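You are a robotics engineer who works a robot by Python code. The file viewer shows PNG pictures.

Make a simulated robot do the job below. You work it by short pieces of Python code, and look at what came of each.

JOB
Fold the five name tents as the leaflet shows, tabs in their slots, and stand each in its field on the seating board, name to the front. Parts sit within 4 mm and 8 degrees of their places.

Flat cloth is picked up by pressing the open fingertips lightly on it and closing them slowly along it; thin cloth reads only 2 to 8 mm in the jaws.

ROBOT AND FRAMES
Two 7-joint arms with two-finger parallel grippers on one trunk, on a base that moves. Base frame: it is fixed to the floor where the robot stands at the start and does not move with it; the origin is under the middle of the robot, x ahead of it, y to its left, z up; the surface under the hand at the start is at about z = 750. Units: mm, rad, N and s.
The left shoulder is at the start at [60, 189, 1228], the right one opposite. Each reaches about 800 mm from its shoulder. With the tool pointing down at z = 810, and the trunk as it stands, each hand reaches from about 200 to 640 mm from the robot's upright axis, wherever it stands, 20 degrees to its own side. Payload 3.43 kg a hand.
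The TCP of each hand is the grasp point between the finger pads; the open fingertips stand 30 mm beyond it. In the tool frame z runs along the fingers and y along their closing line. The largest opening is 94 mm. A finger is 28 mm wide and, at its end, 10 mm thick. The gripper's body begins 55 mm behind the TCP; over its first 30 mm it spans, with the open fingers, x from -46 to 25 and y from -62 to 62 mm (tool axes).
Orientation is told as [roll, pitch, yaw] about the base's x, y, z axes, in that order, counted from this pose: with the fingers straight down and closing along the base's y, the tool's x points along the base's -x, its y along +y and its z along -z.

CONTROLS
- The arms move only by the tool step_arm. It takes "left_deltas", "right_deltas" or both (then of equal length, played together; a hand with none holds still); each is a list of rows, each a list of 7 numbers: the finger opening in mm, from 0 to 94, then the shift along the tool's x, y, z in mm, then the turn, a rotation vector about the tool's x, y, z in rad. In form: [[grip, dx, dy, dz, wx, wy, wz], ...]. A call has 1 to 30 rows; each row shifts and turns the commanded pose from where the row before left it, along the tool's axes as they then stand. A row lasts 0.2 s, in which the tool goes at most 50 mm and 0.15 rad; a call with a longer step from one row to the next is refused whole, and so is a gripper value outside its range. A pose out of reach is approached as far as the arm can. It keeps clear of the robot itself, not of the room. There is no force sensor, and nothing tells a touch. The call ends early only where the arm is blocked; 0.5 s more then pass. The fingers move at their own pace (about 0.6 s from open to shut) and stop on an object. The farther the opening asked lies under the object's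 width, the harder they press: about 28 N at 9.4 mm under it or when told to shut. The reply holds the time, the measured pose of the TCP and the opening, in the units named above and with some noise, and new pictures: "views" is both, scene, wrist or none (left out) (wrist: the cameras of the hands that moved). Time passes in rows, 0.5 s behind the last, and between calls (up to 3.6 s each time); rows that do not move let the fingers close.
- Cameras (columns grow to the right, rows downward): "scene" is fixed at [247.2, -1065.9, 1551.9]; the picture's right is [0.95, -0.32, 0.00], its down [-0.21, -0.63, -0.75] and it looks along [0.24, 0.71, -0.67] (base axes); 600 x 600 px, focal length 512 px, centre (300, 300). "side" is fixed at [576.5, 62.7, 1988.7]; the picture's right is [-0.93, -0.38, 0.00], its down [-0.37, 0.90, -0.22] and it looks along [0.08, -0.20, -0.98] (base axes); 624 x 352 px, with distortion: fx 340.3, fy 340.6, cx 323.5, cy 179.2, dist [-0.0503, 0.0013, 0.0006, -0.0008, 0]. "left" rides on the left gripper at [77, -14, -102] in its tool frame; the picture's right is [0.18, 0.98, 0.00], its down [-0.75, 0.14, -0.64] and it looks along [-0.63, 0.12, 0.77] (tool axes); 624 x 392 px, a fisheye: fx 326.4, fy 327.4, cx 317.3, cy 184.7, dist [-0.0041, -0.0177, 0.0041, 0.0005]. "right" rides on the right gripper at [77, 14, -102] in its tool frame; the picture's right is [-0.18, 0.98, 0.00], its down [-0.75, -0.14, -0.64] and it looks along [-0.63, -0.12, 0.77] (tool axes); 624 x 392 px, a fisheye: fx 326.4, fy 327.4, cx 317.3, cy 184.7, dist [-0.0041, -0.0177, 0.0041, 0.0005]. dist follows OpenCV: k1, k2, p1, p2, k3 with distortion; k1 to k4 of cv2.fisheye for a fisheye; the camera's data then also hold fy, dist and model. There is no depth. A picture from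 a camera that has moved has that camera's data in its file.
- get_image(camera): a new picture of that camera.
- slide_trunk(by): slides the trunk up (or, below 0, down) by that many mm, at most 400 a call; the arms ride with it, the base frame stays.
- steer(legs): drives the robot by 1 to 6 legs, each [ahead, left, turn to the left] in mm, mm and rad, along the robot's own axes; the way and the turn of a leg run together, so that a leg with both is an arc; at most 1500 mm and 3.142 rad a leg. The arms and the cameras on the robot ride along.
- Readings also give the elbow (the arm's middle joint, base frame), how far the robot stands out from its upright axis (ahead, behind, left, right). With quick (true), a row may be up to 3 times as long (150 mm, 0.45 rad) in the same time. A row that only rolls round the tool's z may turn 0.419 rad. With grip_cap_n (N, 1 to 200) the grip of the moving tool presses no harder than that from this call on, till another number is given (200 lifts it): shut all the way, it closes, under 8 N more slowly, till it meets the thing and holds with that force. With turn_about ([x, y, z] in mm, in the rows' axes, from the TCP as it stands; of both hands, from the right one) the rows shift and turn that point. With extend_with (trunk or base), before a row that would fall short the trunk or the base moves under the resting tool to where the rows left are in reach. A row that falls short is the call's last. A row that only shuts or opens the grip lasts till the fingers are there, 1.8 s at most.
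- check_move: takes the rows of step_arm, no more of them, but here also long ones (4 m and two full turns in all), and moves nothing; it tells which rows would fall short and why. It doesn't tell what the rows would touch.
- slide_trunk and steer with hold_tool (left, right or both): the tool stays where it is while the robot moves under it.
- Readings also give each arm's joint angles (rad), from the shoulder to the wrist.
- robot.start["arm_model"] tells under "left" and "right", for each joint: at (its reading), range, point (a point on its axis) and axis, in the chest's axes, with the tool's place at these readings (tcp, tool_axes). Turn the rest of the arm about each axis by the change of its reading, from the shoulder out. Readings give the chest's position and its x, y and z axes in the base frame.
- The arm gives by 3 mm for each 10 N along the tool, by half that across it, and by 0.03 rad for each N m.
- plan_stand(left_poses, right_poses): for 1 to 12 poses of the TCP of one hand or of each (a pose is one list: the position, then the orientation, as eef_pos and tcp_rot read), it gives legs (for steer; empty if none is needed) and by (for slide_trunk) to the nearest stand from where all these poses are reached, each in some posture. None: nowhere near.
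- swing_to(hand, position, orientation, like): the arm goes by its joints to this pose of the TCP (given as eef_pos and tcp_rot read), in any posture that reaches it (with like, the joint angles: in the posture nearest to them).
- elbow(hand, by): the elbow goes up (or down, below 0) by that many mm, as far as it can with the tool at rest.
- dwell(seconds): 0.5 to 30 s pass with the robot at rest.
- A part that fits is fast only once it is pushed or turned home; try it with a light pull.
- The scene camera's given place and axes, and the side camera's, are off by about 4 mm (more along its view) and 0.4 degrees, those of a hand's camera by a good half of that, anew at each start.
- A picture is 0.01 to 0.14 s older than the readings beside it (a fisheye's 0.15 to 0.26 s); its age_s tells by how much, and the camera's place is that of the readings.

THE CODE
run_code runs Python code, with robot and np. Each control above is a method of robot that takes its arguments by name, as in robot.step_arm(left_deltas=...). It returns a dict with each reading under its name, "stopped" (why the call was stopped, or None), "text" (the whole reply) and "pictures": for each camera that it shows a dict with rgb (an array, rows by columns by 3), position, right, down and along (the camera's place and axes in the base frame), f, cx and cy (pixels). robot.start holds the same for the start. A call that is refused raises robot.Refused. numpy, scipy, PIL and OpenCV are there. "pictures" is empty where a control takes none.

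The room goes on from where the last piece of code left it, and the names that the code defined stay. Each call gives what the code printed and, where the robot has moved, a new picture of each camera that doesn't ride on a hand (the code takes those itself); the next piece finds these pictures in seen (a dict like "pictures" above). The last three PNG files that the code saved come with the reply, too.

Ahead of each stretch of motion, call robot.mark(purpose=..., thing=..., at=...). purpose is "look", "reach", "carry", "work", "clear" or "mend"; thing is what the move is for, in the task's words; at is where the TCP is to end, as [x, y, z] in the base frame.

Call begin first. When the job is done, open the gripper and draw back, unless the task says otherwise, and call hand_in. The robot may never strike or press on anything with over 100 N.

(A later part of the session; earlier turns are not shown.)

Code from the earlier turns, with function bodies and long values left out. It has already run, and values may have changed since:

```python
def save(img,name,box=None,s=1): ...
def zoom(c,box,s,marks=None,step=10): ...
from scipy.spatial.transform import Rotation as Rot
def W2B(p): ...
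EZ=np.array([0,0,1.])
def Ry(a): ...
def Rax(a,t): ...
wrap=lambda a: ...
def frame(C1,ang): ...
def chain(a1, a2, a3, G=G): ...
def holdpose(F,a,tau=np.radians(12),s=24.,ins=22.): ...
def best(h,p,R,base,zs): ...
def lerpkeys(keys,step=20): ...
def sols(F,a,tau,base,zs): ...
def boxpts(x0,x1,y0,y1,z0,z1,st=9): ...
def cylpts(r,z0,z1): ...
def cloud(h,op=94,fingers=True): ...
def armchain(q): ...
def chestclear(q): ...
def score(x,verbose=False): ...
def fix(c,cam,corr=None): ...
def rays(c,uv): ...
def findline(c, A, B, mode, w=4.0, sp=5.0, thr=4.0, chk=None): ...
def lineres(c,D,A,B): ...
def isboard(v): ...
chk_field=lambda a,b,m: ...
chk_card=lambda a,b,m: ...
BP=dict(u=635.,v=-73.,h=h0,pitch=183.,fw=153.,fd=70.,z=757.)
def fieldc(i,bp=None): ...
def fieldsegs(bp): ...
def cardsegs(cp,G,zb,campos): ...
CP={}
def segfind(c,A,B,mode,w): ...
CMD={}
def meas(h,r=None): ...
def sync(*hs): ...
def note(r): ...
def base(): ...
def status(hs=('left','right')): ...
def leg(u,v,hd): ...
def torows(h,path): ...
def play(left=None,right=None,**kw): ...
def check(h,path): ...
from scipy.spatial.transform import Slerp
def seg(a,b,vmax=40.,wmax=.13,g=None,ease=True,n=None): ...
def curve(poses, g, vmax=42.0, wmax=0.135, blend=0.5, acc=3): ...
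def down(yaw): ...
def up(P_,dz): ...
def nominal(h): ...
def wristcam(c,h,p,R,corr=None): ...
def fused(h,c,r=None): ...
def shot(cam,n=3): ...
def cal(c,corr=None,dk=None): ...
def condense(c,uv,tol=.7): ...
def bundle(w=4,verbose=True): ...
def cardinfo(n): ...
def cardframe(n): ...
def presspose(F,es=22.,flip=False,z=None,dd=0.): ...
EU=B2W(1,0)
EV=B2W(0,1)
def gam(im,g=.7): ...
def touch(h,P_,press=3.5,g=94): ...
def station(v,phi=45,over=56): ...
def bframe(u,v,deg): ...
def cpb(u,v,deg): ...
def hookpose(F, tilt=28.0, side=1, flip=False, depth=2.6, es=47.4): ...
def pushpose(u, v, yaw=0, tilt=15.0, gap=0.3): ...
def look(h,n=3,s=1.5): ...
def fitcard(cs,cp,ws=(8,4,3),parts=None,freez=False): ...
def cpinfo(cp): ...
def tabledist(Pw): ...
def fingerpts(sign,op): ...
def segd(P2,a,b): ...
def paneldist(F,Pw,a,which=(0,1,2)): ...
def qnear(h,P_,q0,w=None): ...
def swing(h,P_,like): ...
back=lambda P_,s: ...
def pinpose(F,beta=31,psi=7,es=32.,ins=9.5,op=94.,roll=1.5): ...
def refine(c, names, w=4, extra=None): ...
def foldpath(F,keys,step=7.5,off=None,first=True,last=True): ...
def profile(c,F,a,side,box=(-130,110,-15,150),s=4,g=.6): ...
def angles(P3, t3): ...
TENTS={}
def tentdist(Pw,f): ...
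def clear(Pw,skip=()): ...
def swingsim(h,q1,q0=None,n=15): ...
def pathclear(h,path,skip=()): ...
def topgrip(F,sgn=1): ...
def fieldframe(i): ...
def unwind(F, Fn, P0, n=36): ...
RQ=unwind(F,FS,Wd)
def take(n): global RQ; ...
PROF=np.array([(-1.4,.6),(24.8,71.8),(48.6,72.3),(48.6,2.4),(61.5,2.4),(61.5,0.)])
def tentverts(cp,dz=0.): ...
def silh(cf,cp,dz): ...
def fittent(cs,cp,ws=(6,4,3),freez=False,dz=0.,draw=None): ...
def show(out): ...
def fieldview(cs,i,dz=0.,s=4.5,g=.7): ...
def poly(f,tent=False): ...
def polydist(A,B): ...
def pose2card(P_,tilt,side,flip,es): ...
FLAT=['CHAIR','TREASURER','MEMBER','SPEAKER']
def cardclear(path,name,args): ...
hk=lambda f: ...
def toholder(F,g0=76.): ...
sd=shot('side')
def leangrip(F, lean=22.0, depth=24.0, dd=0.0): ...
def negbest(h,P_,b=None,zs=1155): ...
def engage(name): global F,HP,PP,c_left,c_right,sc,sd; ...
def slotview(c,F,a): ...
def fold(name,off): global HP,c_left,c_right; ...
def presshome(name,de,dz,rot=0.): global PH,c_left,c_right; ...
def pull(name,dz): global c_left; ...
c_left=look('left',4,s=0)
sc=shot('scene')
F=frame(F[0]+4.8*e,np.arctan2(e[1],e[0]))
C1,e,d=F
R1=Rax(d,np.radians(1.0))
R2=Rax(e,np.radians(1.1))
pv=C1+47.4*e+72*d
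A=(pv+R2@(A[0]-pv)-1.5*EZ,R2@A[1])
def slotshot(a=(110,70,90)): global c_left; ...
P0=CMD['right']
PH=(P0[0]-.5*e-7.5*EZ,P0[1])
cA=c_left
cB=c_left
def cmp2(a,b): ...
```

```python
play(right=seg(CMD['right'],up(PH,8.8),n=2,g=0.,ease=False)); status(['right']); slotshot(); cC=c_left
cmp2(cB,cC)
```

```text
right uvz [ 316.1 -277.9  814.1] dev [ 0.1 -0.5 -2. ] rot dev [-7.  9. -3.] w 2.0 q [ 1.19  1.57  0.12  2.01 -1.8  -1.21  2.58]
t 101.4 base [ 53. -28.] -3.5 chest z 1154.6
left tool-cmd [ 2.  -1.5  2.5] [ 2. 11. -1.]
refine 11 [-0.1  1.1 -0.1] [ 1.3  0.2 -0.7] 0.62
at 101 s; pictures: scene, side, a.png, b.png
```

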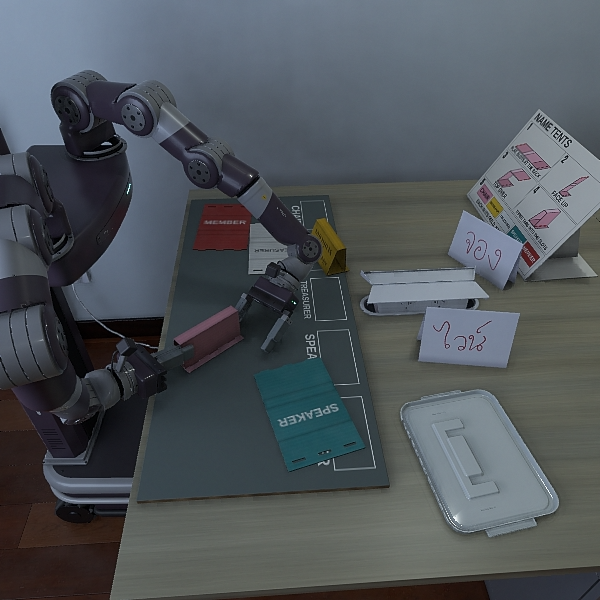

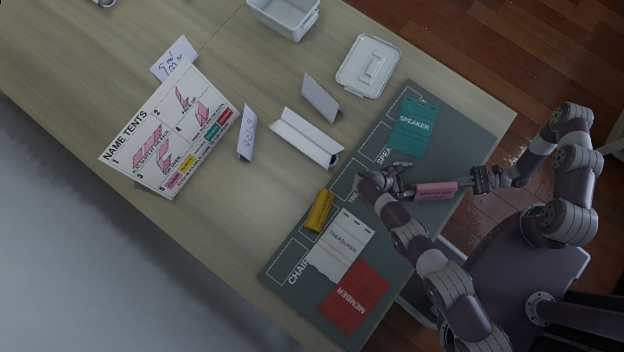

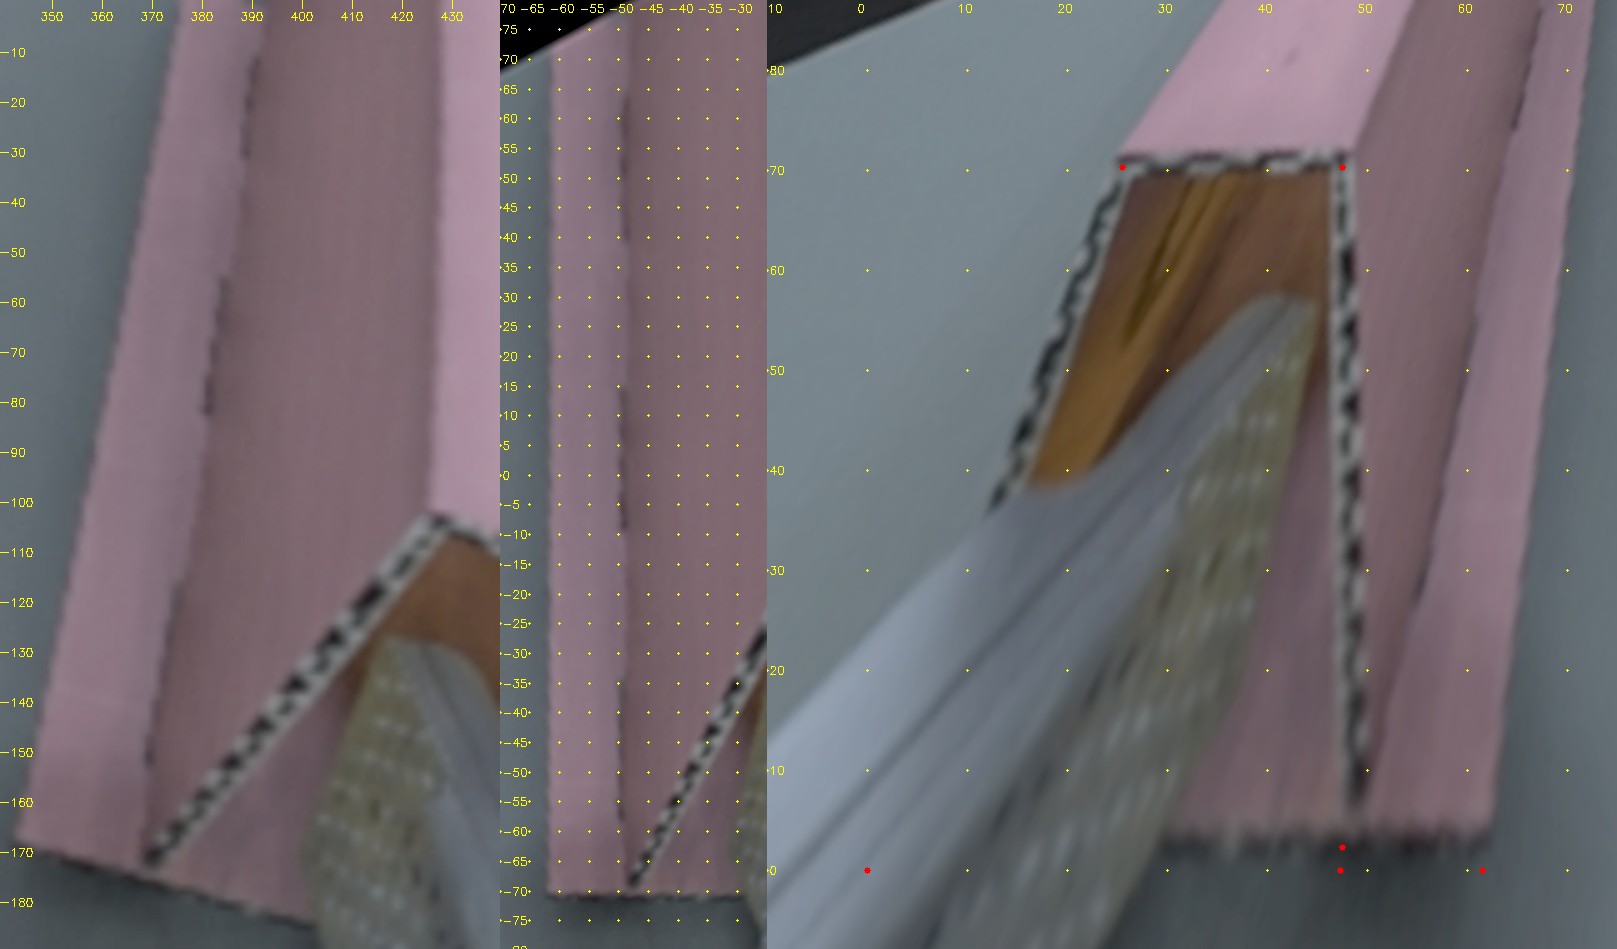

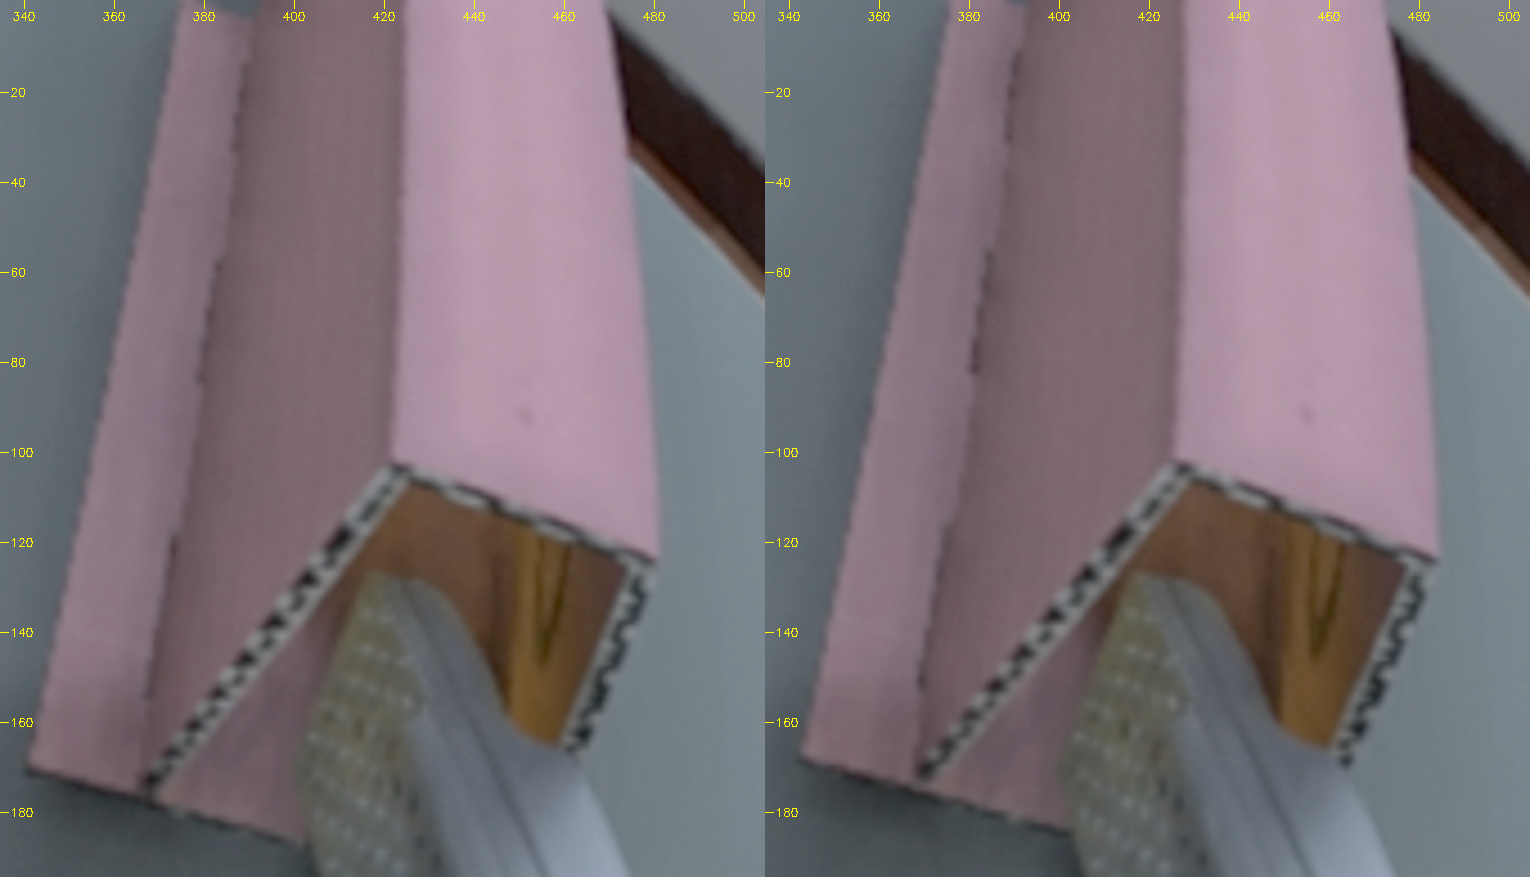

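```python
FLAT.remove('CHAIR'); LEAN=26.
def release(name,neutral,de=0.):
    global RQ,c_left,sc,sd,F
    C1,e,d=F; TENTS[name]=F
    N_=up(PH,neutral); Wd=back(N_,42)
    robot.mark(purpose='clear',thing='folded '+name+' tent',at=Wd[0].tolist())
    play(right=[N_+(0.,),N_+(10.,),N_+(10.,)]+seg(N_,Wd,vmax=18,g=10.))
    RQ=unwind(F,F,Wd)[:17]
    L0=(CMD['left'][0]+4*EZ+de*e,CMD['left'][1]); L1=back(L0,45); H=up(leangrip(F,LEAN),48)
    Rm=Slerp([0,1],Rot.from_matrix([L1[1],H[1]]))(.45).as_matrix(); M=(L1[0]+62*EZ-25*d-8*e,Rm)
    pl=[L0+(94.,)]+curve([L0,L1,M,H],94,vmax=32,blend=.25)
    pc=pathclear('left',pl); print(pc,check('left',pl)); assert pc[5:].min()>10
    robot.mark(purpose='reach',thing='ridge of the '+name+' tent',at=leangrip(F,LEAN)[0].tolist())
    play(pl,take(len(pl))); status()
    c_left=look('left'); sc=shot('scene'); sd=shot('side')
    cp=np.r_[C1[:2],np.arctan2(e[1],e[0])]; print(cpinfo(cp))
    for c in (sc,sd,c_left): show(fittent([cal(c)],cp))
    CP[name]=show(fittent([cal(c) for c in (sc,sd,c_left)],cp,draw='a.png')); F=cardframe(name); TENTS[name]=F
PROF[0]=(-.3,.8)
release('CHAIR',5.8,3.)
```

```text
[ 0.  0.  2.  8. 11. 13. 16. 20. 24. 27.] every row is in reach
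left uvz [ 369.5 -212.2  890.7] dev [0.8 2.5 0.9] rot dev [2. 5. 2.] w 94.0 q [-0.71  0.56  0.94  0.97 -2.5  -0.82 -2.13]
right uvz [ 255.1 -267.2  853.1] dev [ 1.7  0.4 -1.5] rot dev [-2.  2.  1.] w 29.6 q [ 1.66  1.55  0.25  2.08 -2.08 -1.1   1.25]
t 106.2 base [ 53. -28.] -3.5 chest z 1153.6
left tool-cmd [1.5 2.6 0.8] [2. 5. 4.]
([347.1, -190.6], -49.2)
([345.6, -190.2], -48.4) (7, 0.67, 0.0)
([346.2, -188.6], -51.6) (5, 1.7, 0.0)
([345.2, -191.0], -49.4) (8, 1.59, 0.0)
([345.4, -190.8], -49.4) (23, 1.41, 0.0)
at 106 s; pictures: scene, side, left.png, a.png
```

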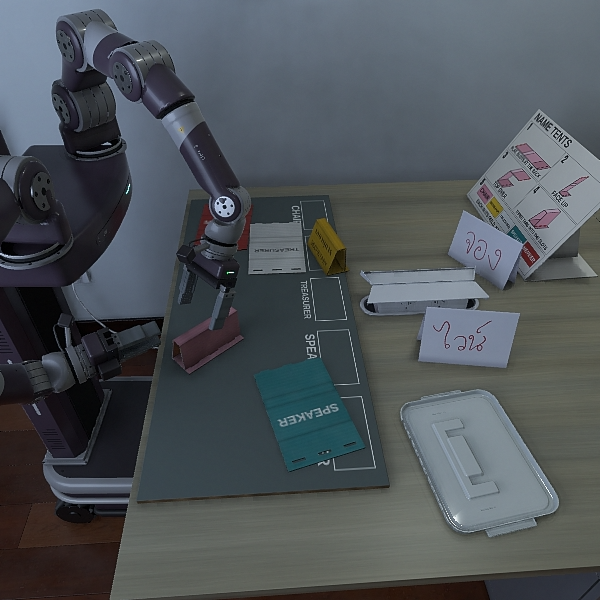

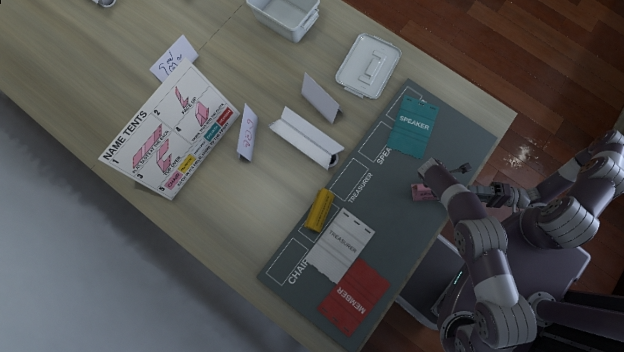

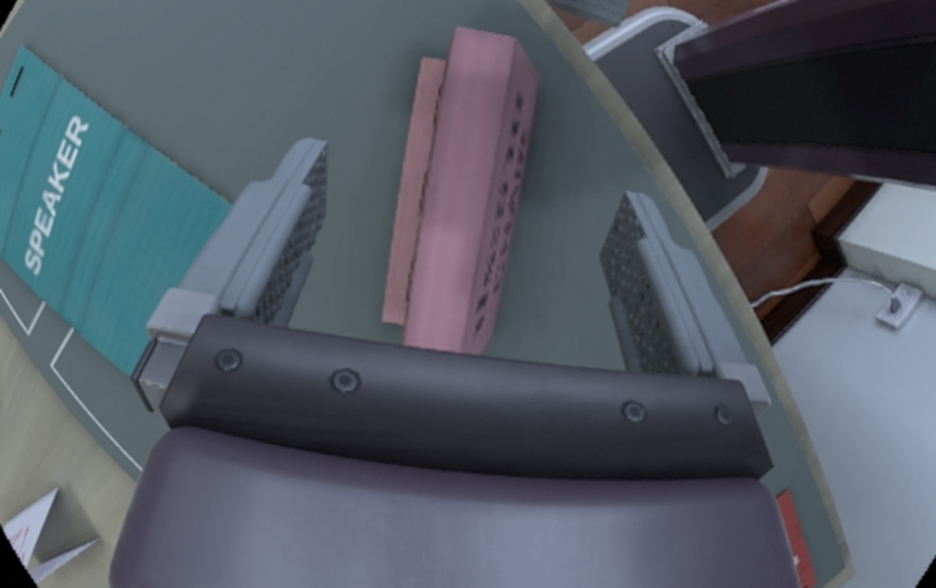

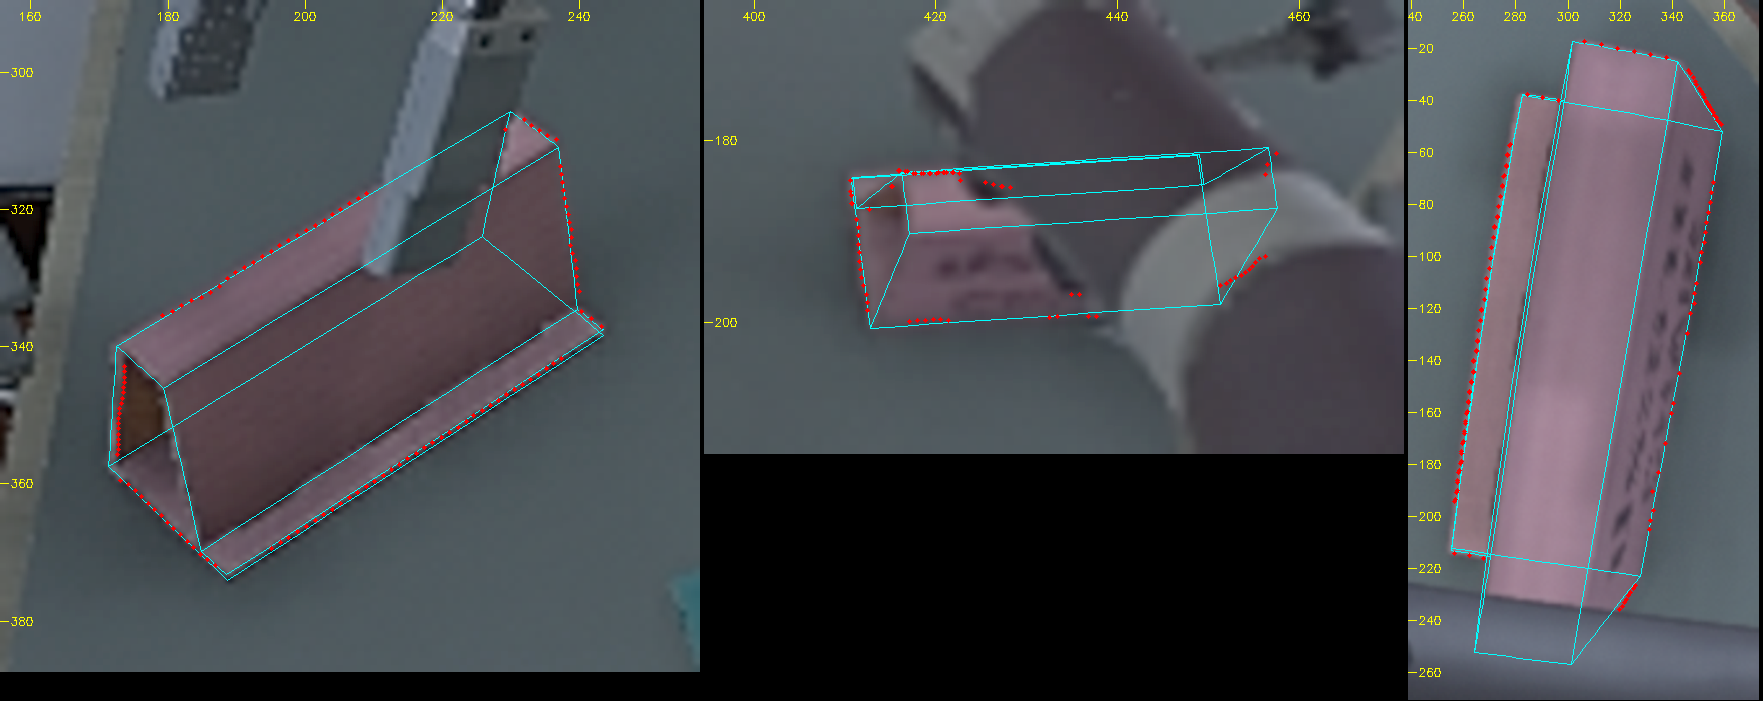

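```python
def resync(h,c,k=.7): CMD[h]=(CMD[h][0]+k*(cal(c)['tp'][0]-CMD[h][0]),CMD[h][1])
def held(P_,G_,F):
    M=P_[1]@G_[1].T; C=P_[0]+M@(F[0]-G_[0]); return C,M@F[1],M@F[2]
def carrypath(name,i,G_,via):
    TF=leangrip(fieldframe(i),LEAN)
    pl=curve([G_,up(G_,35)]+[up(leangrip(f,LEAN),35) for f in via]+[up(TF,30),up(TF,5)],0.,blend=.35)
    print(len(pl),'tent to tents',[round(min(polydist(poly(held(P_,G_,TENTS[name]),True),poly(f,True)) for P_ in pl)) for n,f in TENTS.items() if n!=name],'hand',pathclear('left',[(p,R,46) for p,R,g in pl],[name]).min())
    return pl,TF
def grip(name,c):
    global G_,c_left
    resync('left',c); G_=leangrip(TENTS[name],LEAN)
    pl=curve([CMD['left'],G_],(94,46),vmax=22); play(pl,take(len(pl)))
    play(left=[G_+(0.,)],grip_cap_n=8); status(['left']); c_left=look('left')
G_=leangrip(F,LEAN); pl,TF=carrypath('CHAIR',0,G_,[bframe(500,60,-20),bframe(545,260,-3)])
t=check('left',[G_+(46,)]+pl); print(t); assert 'every row' in t
grip('CHAIR',c_left)
show(fittent([cal(c_left)],CP['CHAIR'],draw='a.png'))
```

```text
18 tent to tents [12] hand 23.0
every row is in reach
left uvz [ 364.2 -216.6  842. ] dev [-2.7 -1.6  0.2] rot dev [1. 5. 5.] w 32.7 q [-0.73  0.7   0.94  0.89 -2.46 -0.77 -2.18]
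t 109.2 base [ 53. -28.] -3.5 chest z 1153.6
left tool-cmd [-2.  -1.1  0.1] [2. 4. 5.]
([342.5, -192.7], -48.7) (5, 1.5, 0.0)
at 109 s; pictures: scene, side, left.png, a.png
```

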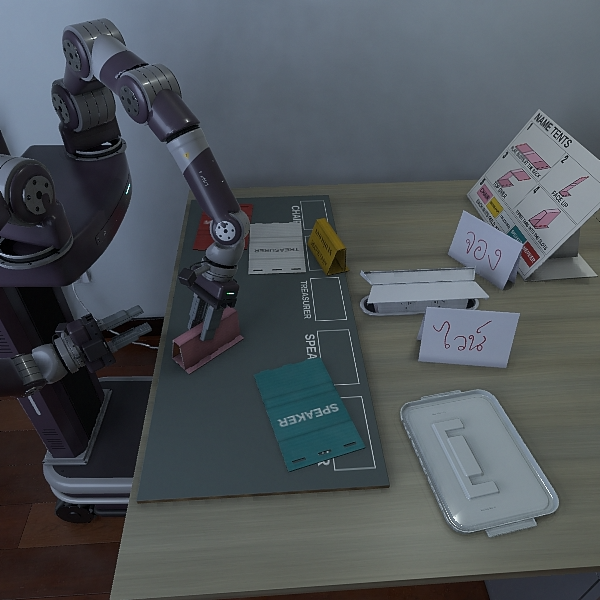

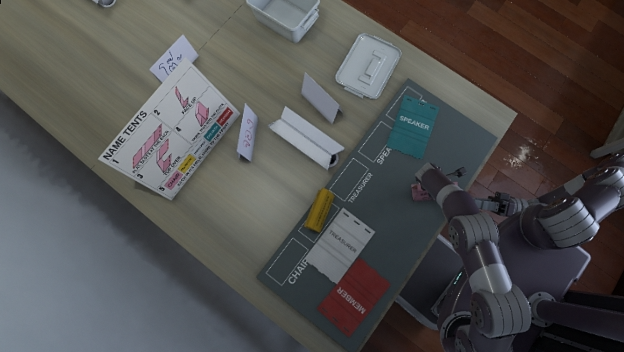

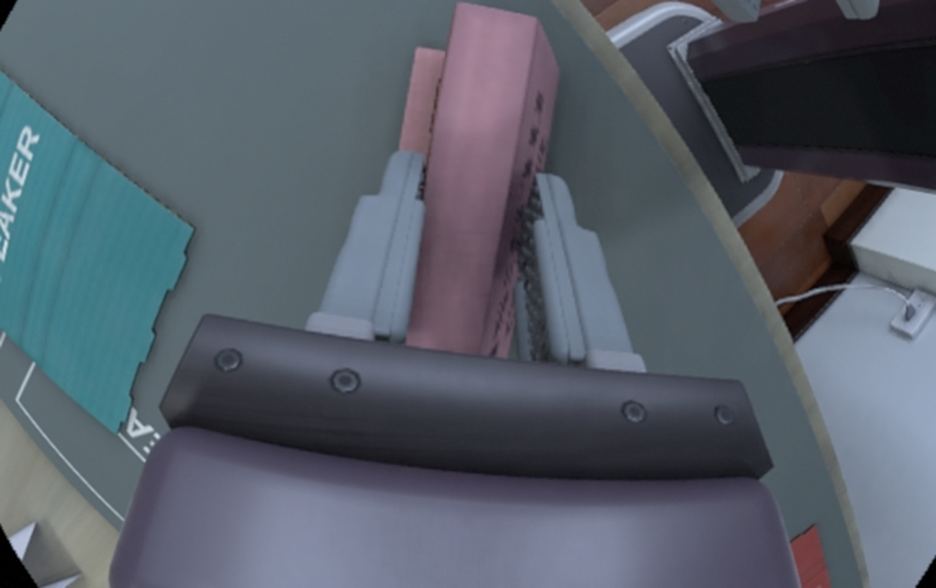

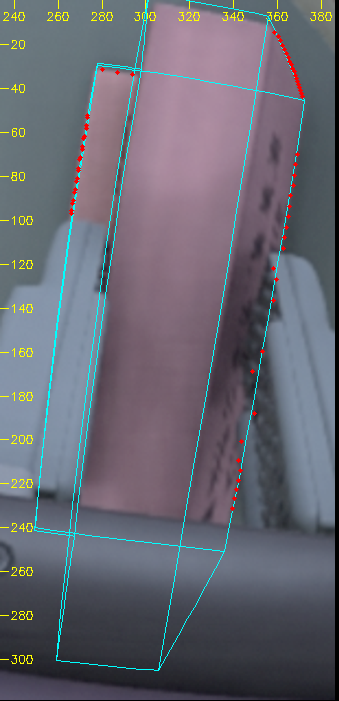

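```python
pl,TF=carrypath('CHAIR',0,G_,[bframe(480,60,-18),bframe(530,280,-2)]); t=check('left',pl); print(t); assert 'every row' in t
robot.mark(purpose='carry',thing='CHAIR tent to its field',at=TF[0].tolist())
play(pl); status(['left'])
c_left=look('left',4); sc=shot('scene'); sd=shot('side')
refine(c_left,[])
save(np.hstack([fieldview([c_left,sc,sd],0,0,3.8),fieldview([c_left,sc,sd],0,6.5,3.8)]),'a.png')
```

```text
18 tent to tents [34] hand 38.0
every row is in reach
left uvz [637.5 299.6 848.7] dev [-0.5 -0.   1.9] rot dev [ 2. -3. -1.] w 32.5 q [ 0.49  1.38  0.3   0.38 -2.71 -1.3  -2.16]
t 113.8 base [ 53. -28.] -3.5 chest z 1152.8
left tool-cmd [0.4 0.6 1.3] [ 2. -2. -0.]
refine 2 [-0.4 -0.   0.3] [ 0.1  0.2 -0.7] 1.57
at 114 s; pictures: scene, side, left.png, a.png
```

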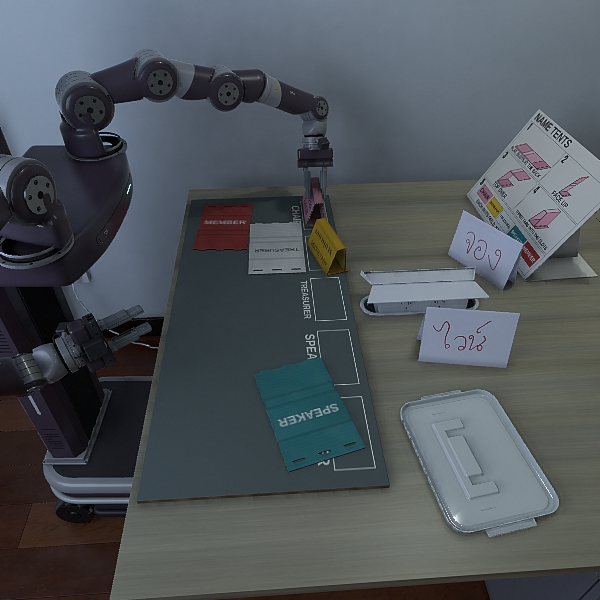

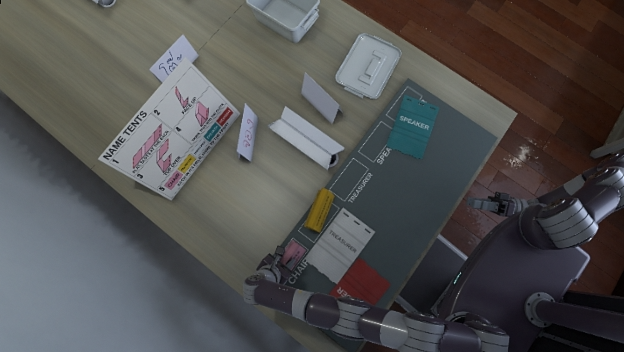

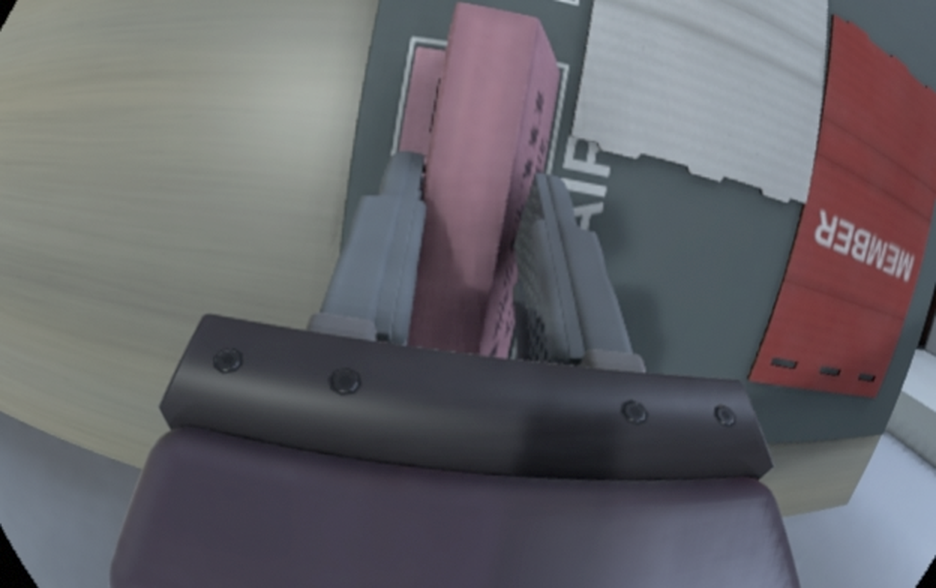

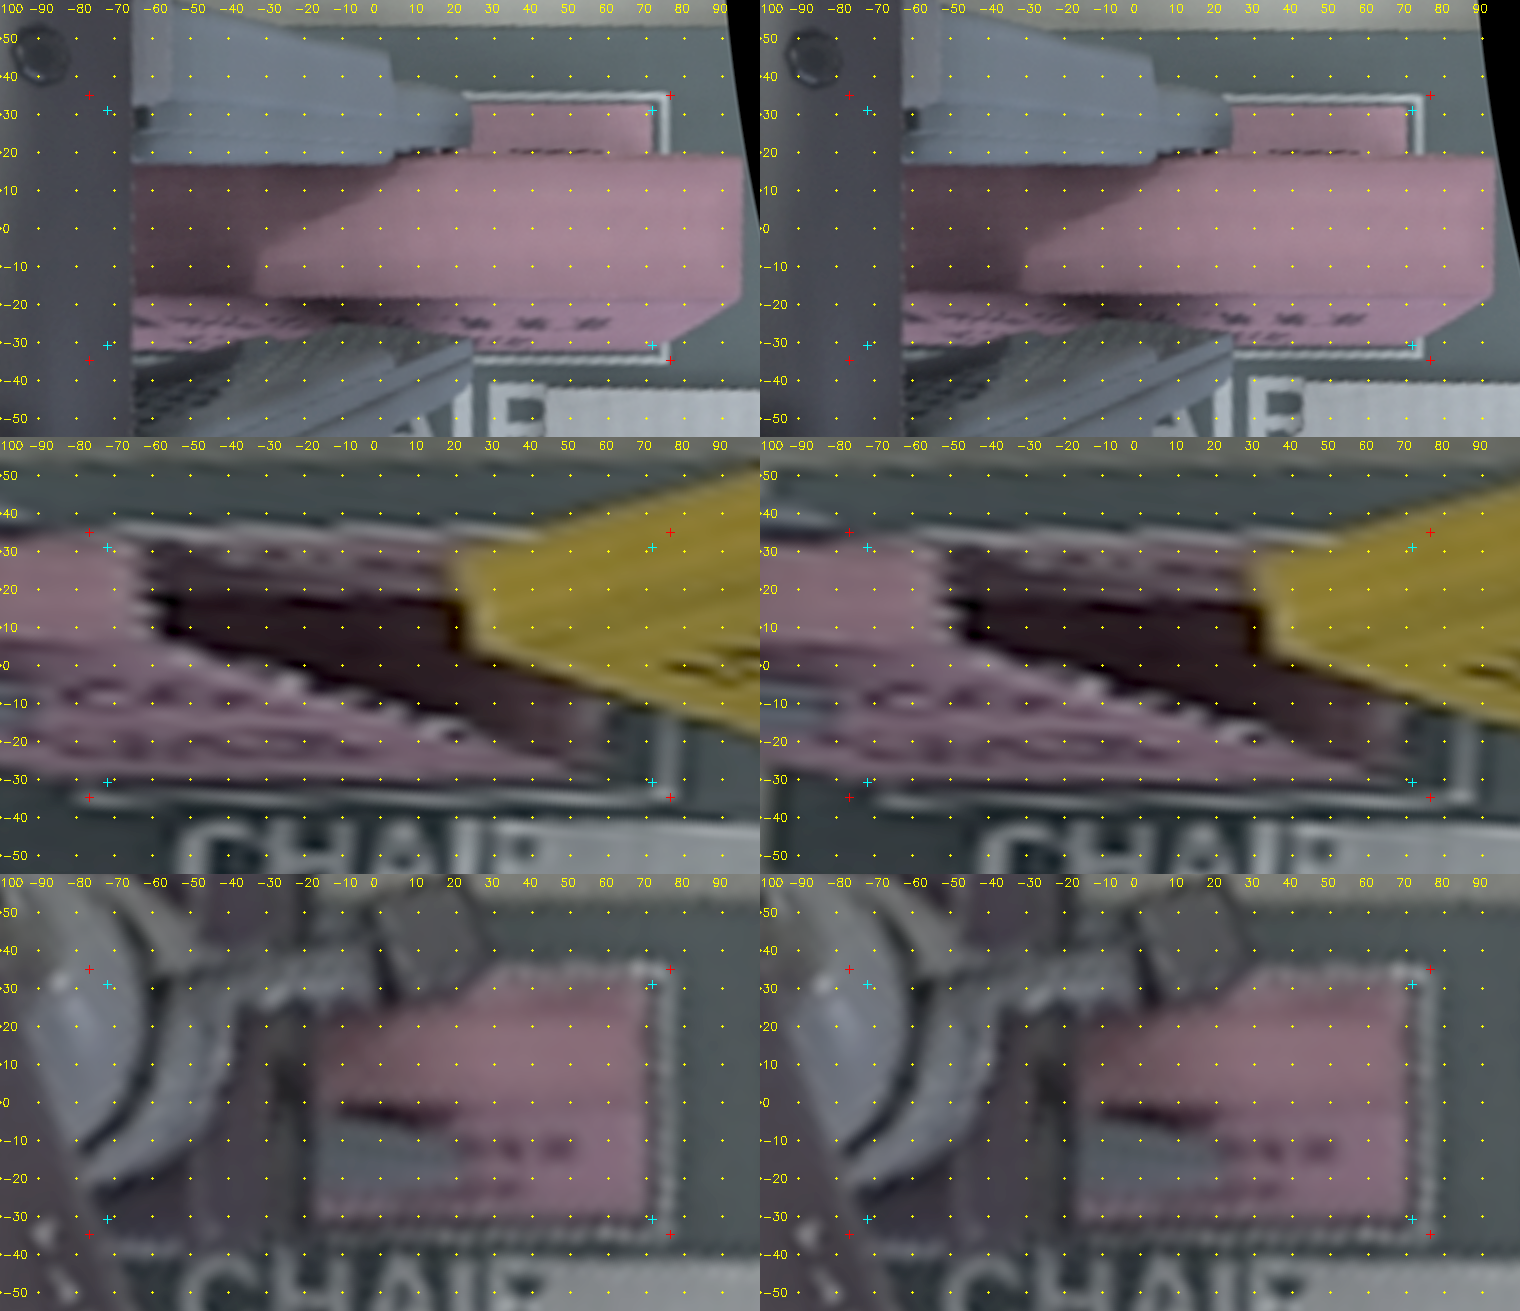

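```python
import inspect
P0=CMD['left']; PD=(P0[0]-0.7*EU-0.5*EV-6.8*EZ,P0[1])
robot.mark(purpose='carry',thing='CHAIR tent into its field',at=PD[0].tolist())
play(left=seg(P0,PD,n=3,g=0.,ease=False)); status(['left'])
c_left=look('left',4); sc=shot('scene'); sd=shot('side')
save(fieldview([c_left,sd],0),'a.png')
```

```text
left uvz [636.4 299.2 842.7] dev [-0.9  0.1  2.7] rot dev [ 1. -2. -4.] w 32.5 q [ 0.48  1.41  0.28  0.38 -2.71 -1.3  -2.16]
t 114.6 base [ 53. -28.] -3.5 chest z 1152.9
left tool-cmd [0.4 0.2 1.8] [ 1. -2. -3.]
at 115 s; pictures: scene, side, left.png, a.png
```

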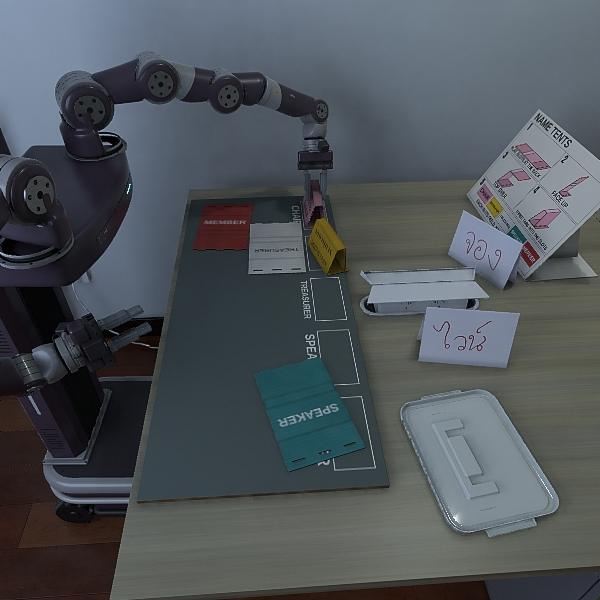

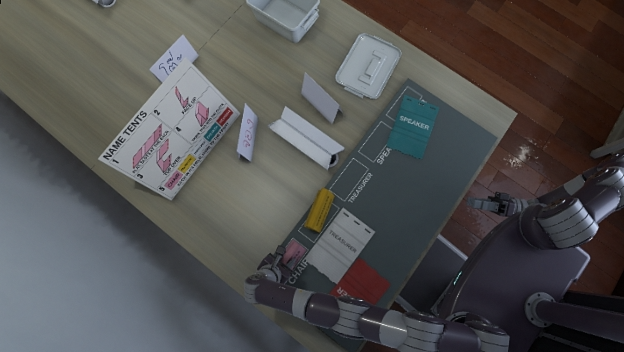

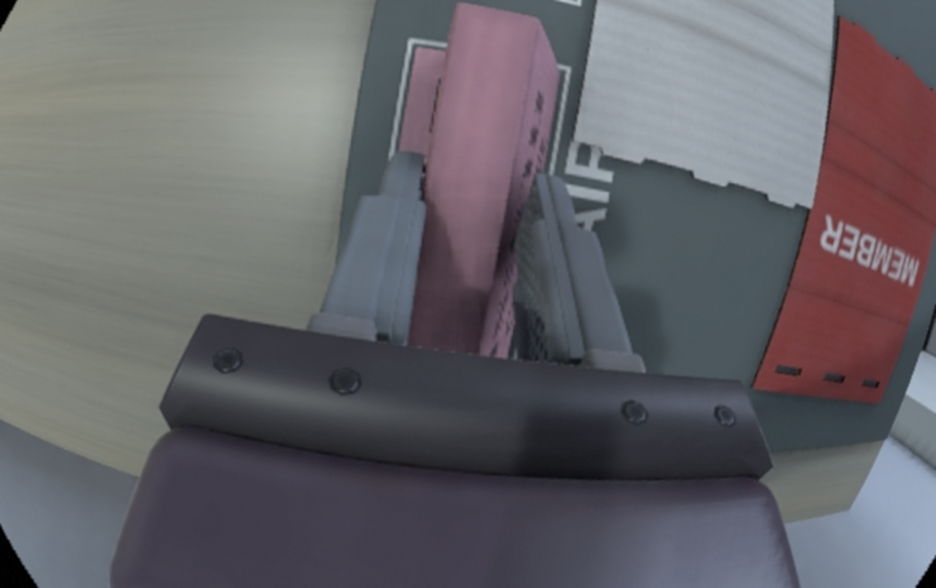

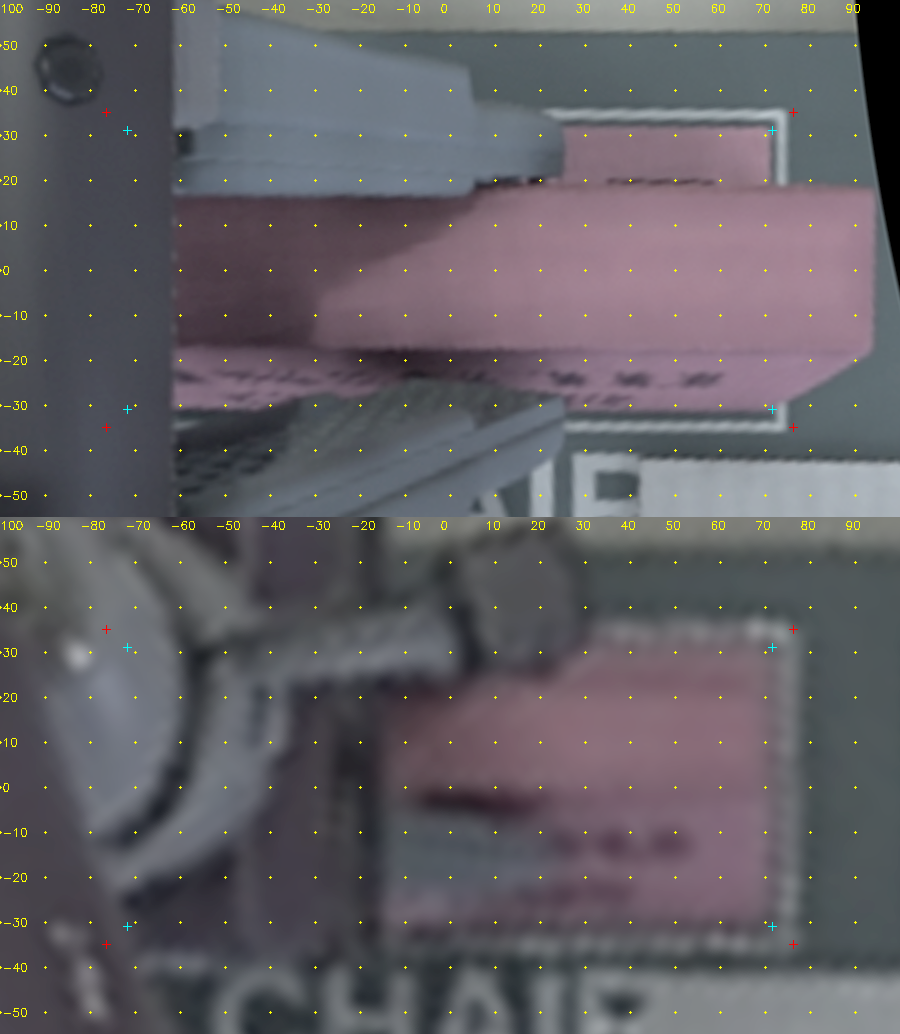

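```python
TENTS['CHAIR']=fieldframe(0); CP['CHAIR']=np.r_[TENTS['CHAIR'][0][:2],BP['h']]
G_=leangrip(TENTS['SECRETARY'],LEAN); H=up(G_,48)
pl=curve([PD,up(PD,55),up(G_,62),H],(46,66),vmax=36,blend=.3)
print(len(pl),pathclear('left',pl),check('left',pl))
print([np.round(W2B(p),0).tolist() for p,R,g in pl])
```

```text
10 [ 0.  7. 29. 31. 34. 40. 35. 36. 33. 23.] every row is in reach
[[637.0, 299.0, 851.0], [637.0, 299.0, 873.0], [639.0, 281.0, 896.0], [642.0, 248.0, 897.0], [645.0, 215.0, 899.0], [647.0, 182.0, 900.0], [650.0, 149.0, 901.0], [653.0, 116.0, 903.0], [655.0, 95.0, 900.0], [655.0, 90.0, 890.0]]
at 115 s; pictures: scene, side
```

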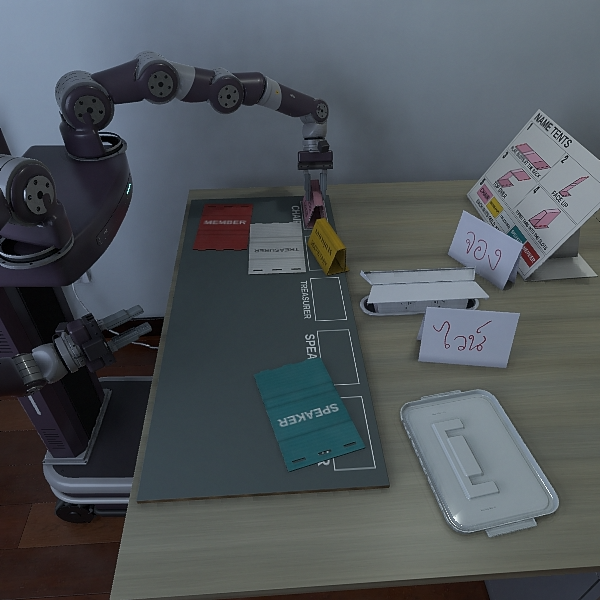

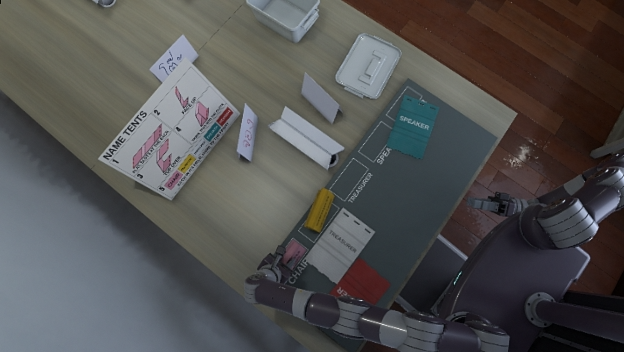

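```python
robot.mark(purpose='clear',thing='CHAIR tent',at=up(PD,55)[0].tolist())
play(left=[PD+(46.,)],grip_cap_n=200)
robot.mark(purpose='mend',thing='ridge of the displaced SECRETARY tent',at=G_[0].tolist())
play(pl); status(['left'])
c_left=look('left'); sc=shot('scene'); sd=shot('side')
cp=CP['SECRETARY']; print(cpinfo(cp))
for c in (sc,sd,c_left): show(fittent([cal(c)],cp))
cpn=show(fittent([cal(c) for c in (sc,sd,c_left)],cp,draw='a.png'))
save(fieldview([sd,sc],0),'b.png')
```

```text
left uvz [654.4  86.8 888.7] dev [-1.1 -3.4 -1.1] rot dev [ 2. -0.  5.] w 65.3 q [ 0.1   0.86  0.71  0.71 -2.54 -0.85 -1.74]
t 117.8 base [ 53. -28.] -3.5 chest z 1153.5
left tool-cmd [-0.8 -2.4 -0.6] [2. 1. 5.]
([624.4, 81.3], 15.0)
([623.8, 79.8], 16.1) (4, 0.65, 0.0)
([638.1, 74.7], 23.1) (5, 1.34, 0.0)
([624.1, 82.5], 14.2) (6, 1.06, 0.0)
([624.0, 82.4], 14.3) (15, 1.63, 0.0)
at 118 s; pictures: scene, side, left.png, a.png, b.png
```

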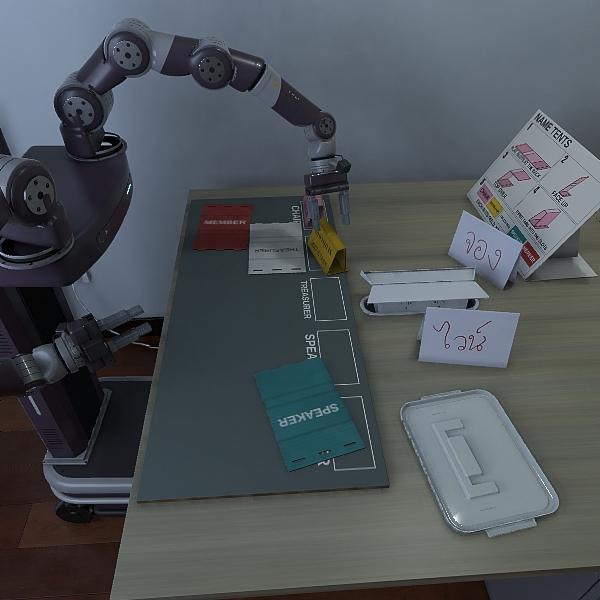

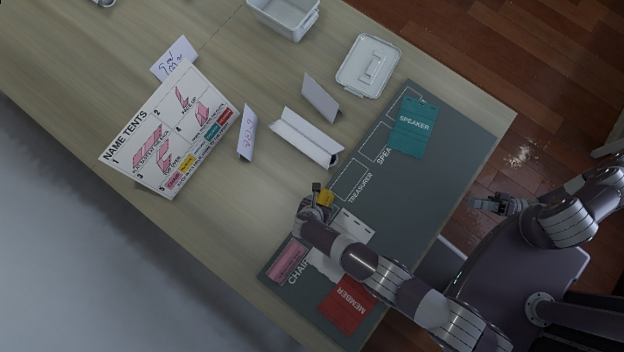

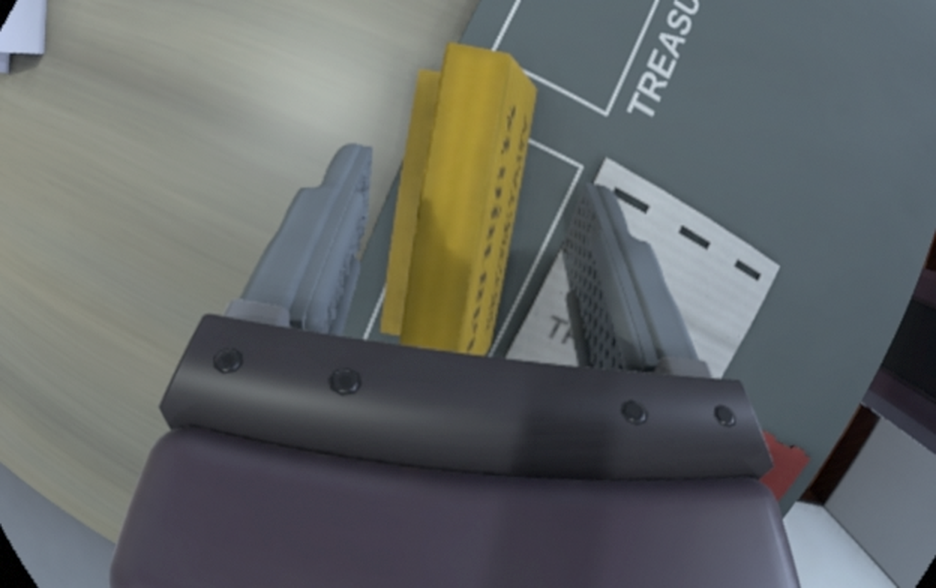

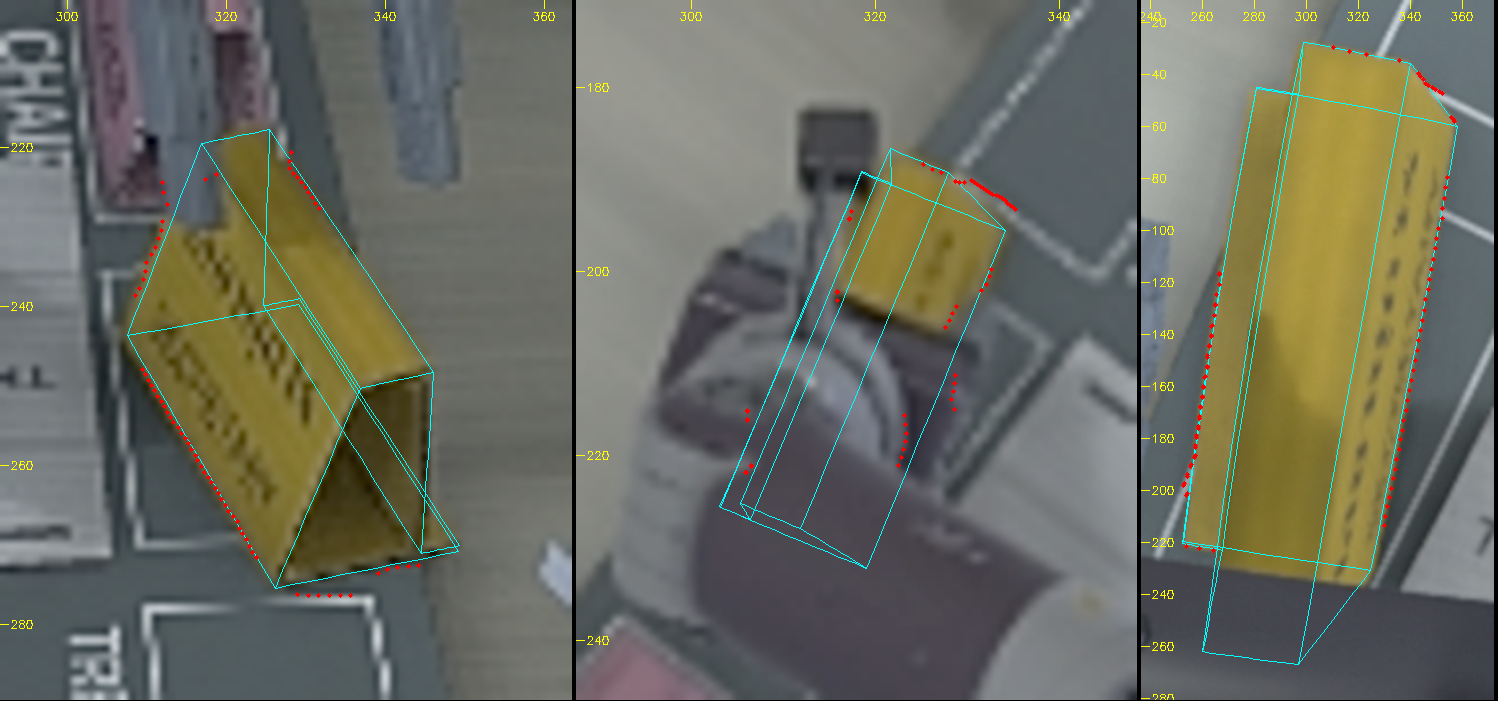

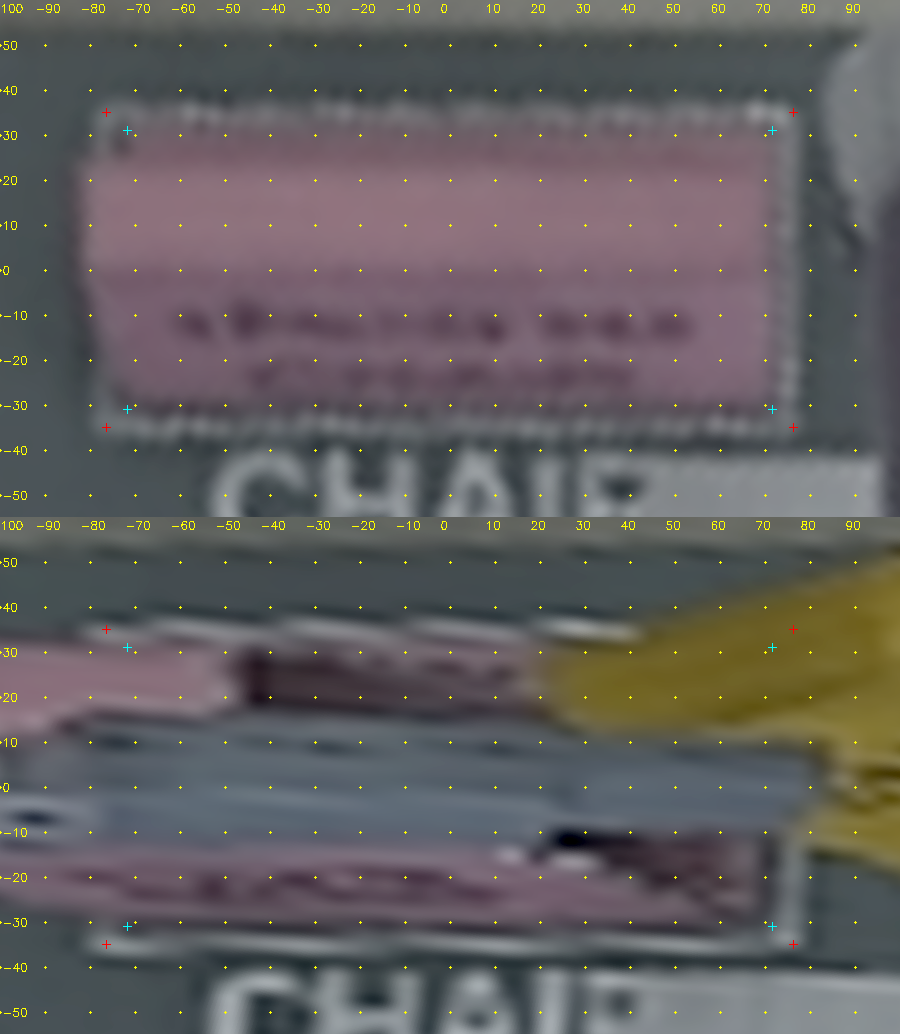

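```python
CP['SECRETARY']=cpb(624.2,82.0,14.8); TENTS['SECRETARY']=cardframe('SECRETARY')
RQ_keep=RQ; RQ=[]
robot.mark(purpose='mend',thing='ridge of the displaced SECRETARY tent',at=leangrip(TENTS['SECRETARY'],LEAN)[0].tolist())
resync('left',c_left); G_=leangrip(TENTS['SECRETARY'],LEAN)
pl=curve([CMD['left'],G_],(64,46),vmax=22); play(pl)
play(left=[G_+(0.,)],grip_cap_n=8); status(['left']); c_left=look('left')
TF=leangrip(fieldframe(1),LEAN)
pl=curve([G_,up(G_,14),up(TF,14),up(TF,5)],0.,vmax=16,wmax=.08,blend=.35)
print(len(pl),[np.round(W2B(p),0).tolist() for p,R,g in pl],check('left',pl))
print('to CHAIR',min(polydist(poly(held(P_,G_,TENTS['SECRETARY']),True),poly(TENTS['CHAIR'],True)) for P_ in pl))
```

```text
left uvz [655.5  89.6 842.3] dev [ 0.2 -1.2  0.5] rot dev [ 0.  3. -2.] w 33.1 q [ 0.1   1.02  0.67  0.63 -2.52 -0.83 -1.78]
t 120.5 base [ 53. -28.] -3.5 chest z 1153.5
left tool-cmd [ 1.2 -0.2  0.4] [-0.  4. -1.]
7 [[655.0, 91.0, 846.0], [654.0, 92.0, 855.0], [650.0, 99.0, 856.0], [645.0, 105.0, 856.0], [641.0, 111.0, 856.0], [638.0, 115.0, 851.0], [638.0, 115.0, 847.0]] every row is in reach
to CHAIR 41.081895215579586
at 121 s; pictures: scene, side, left.png
```

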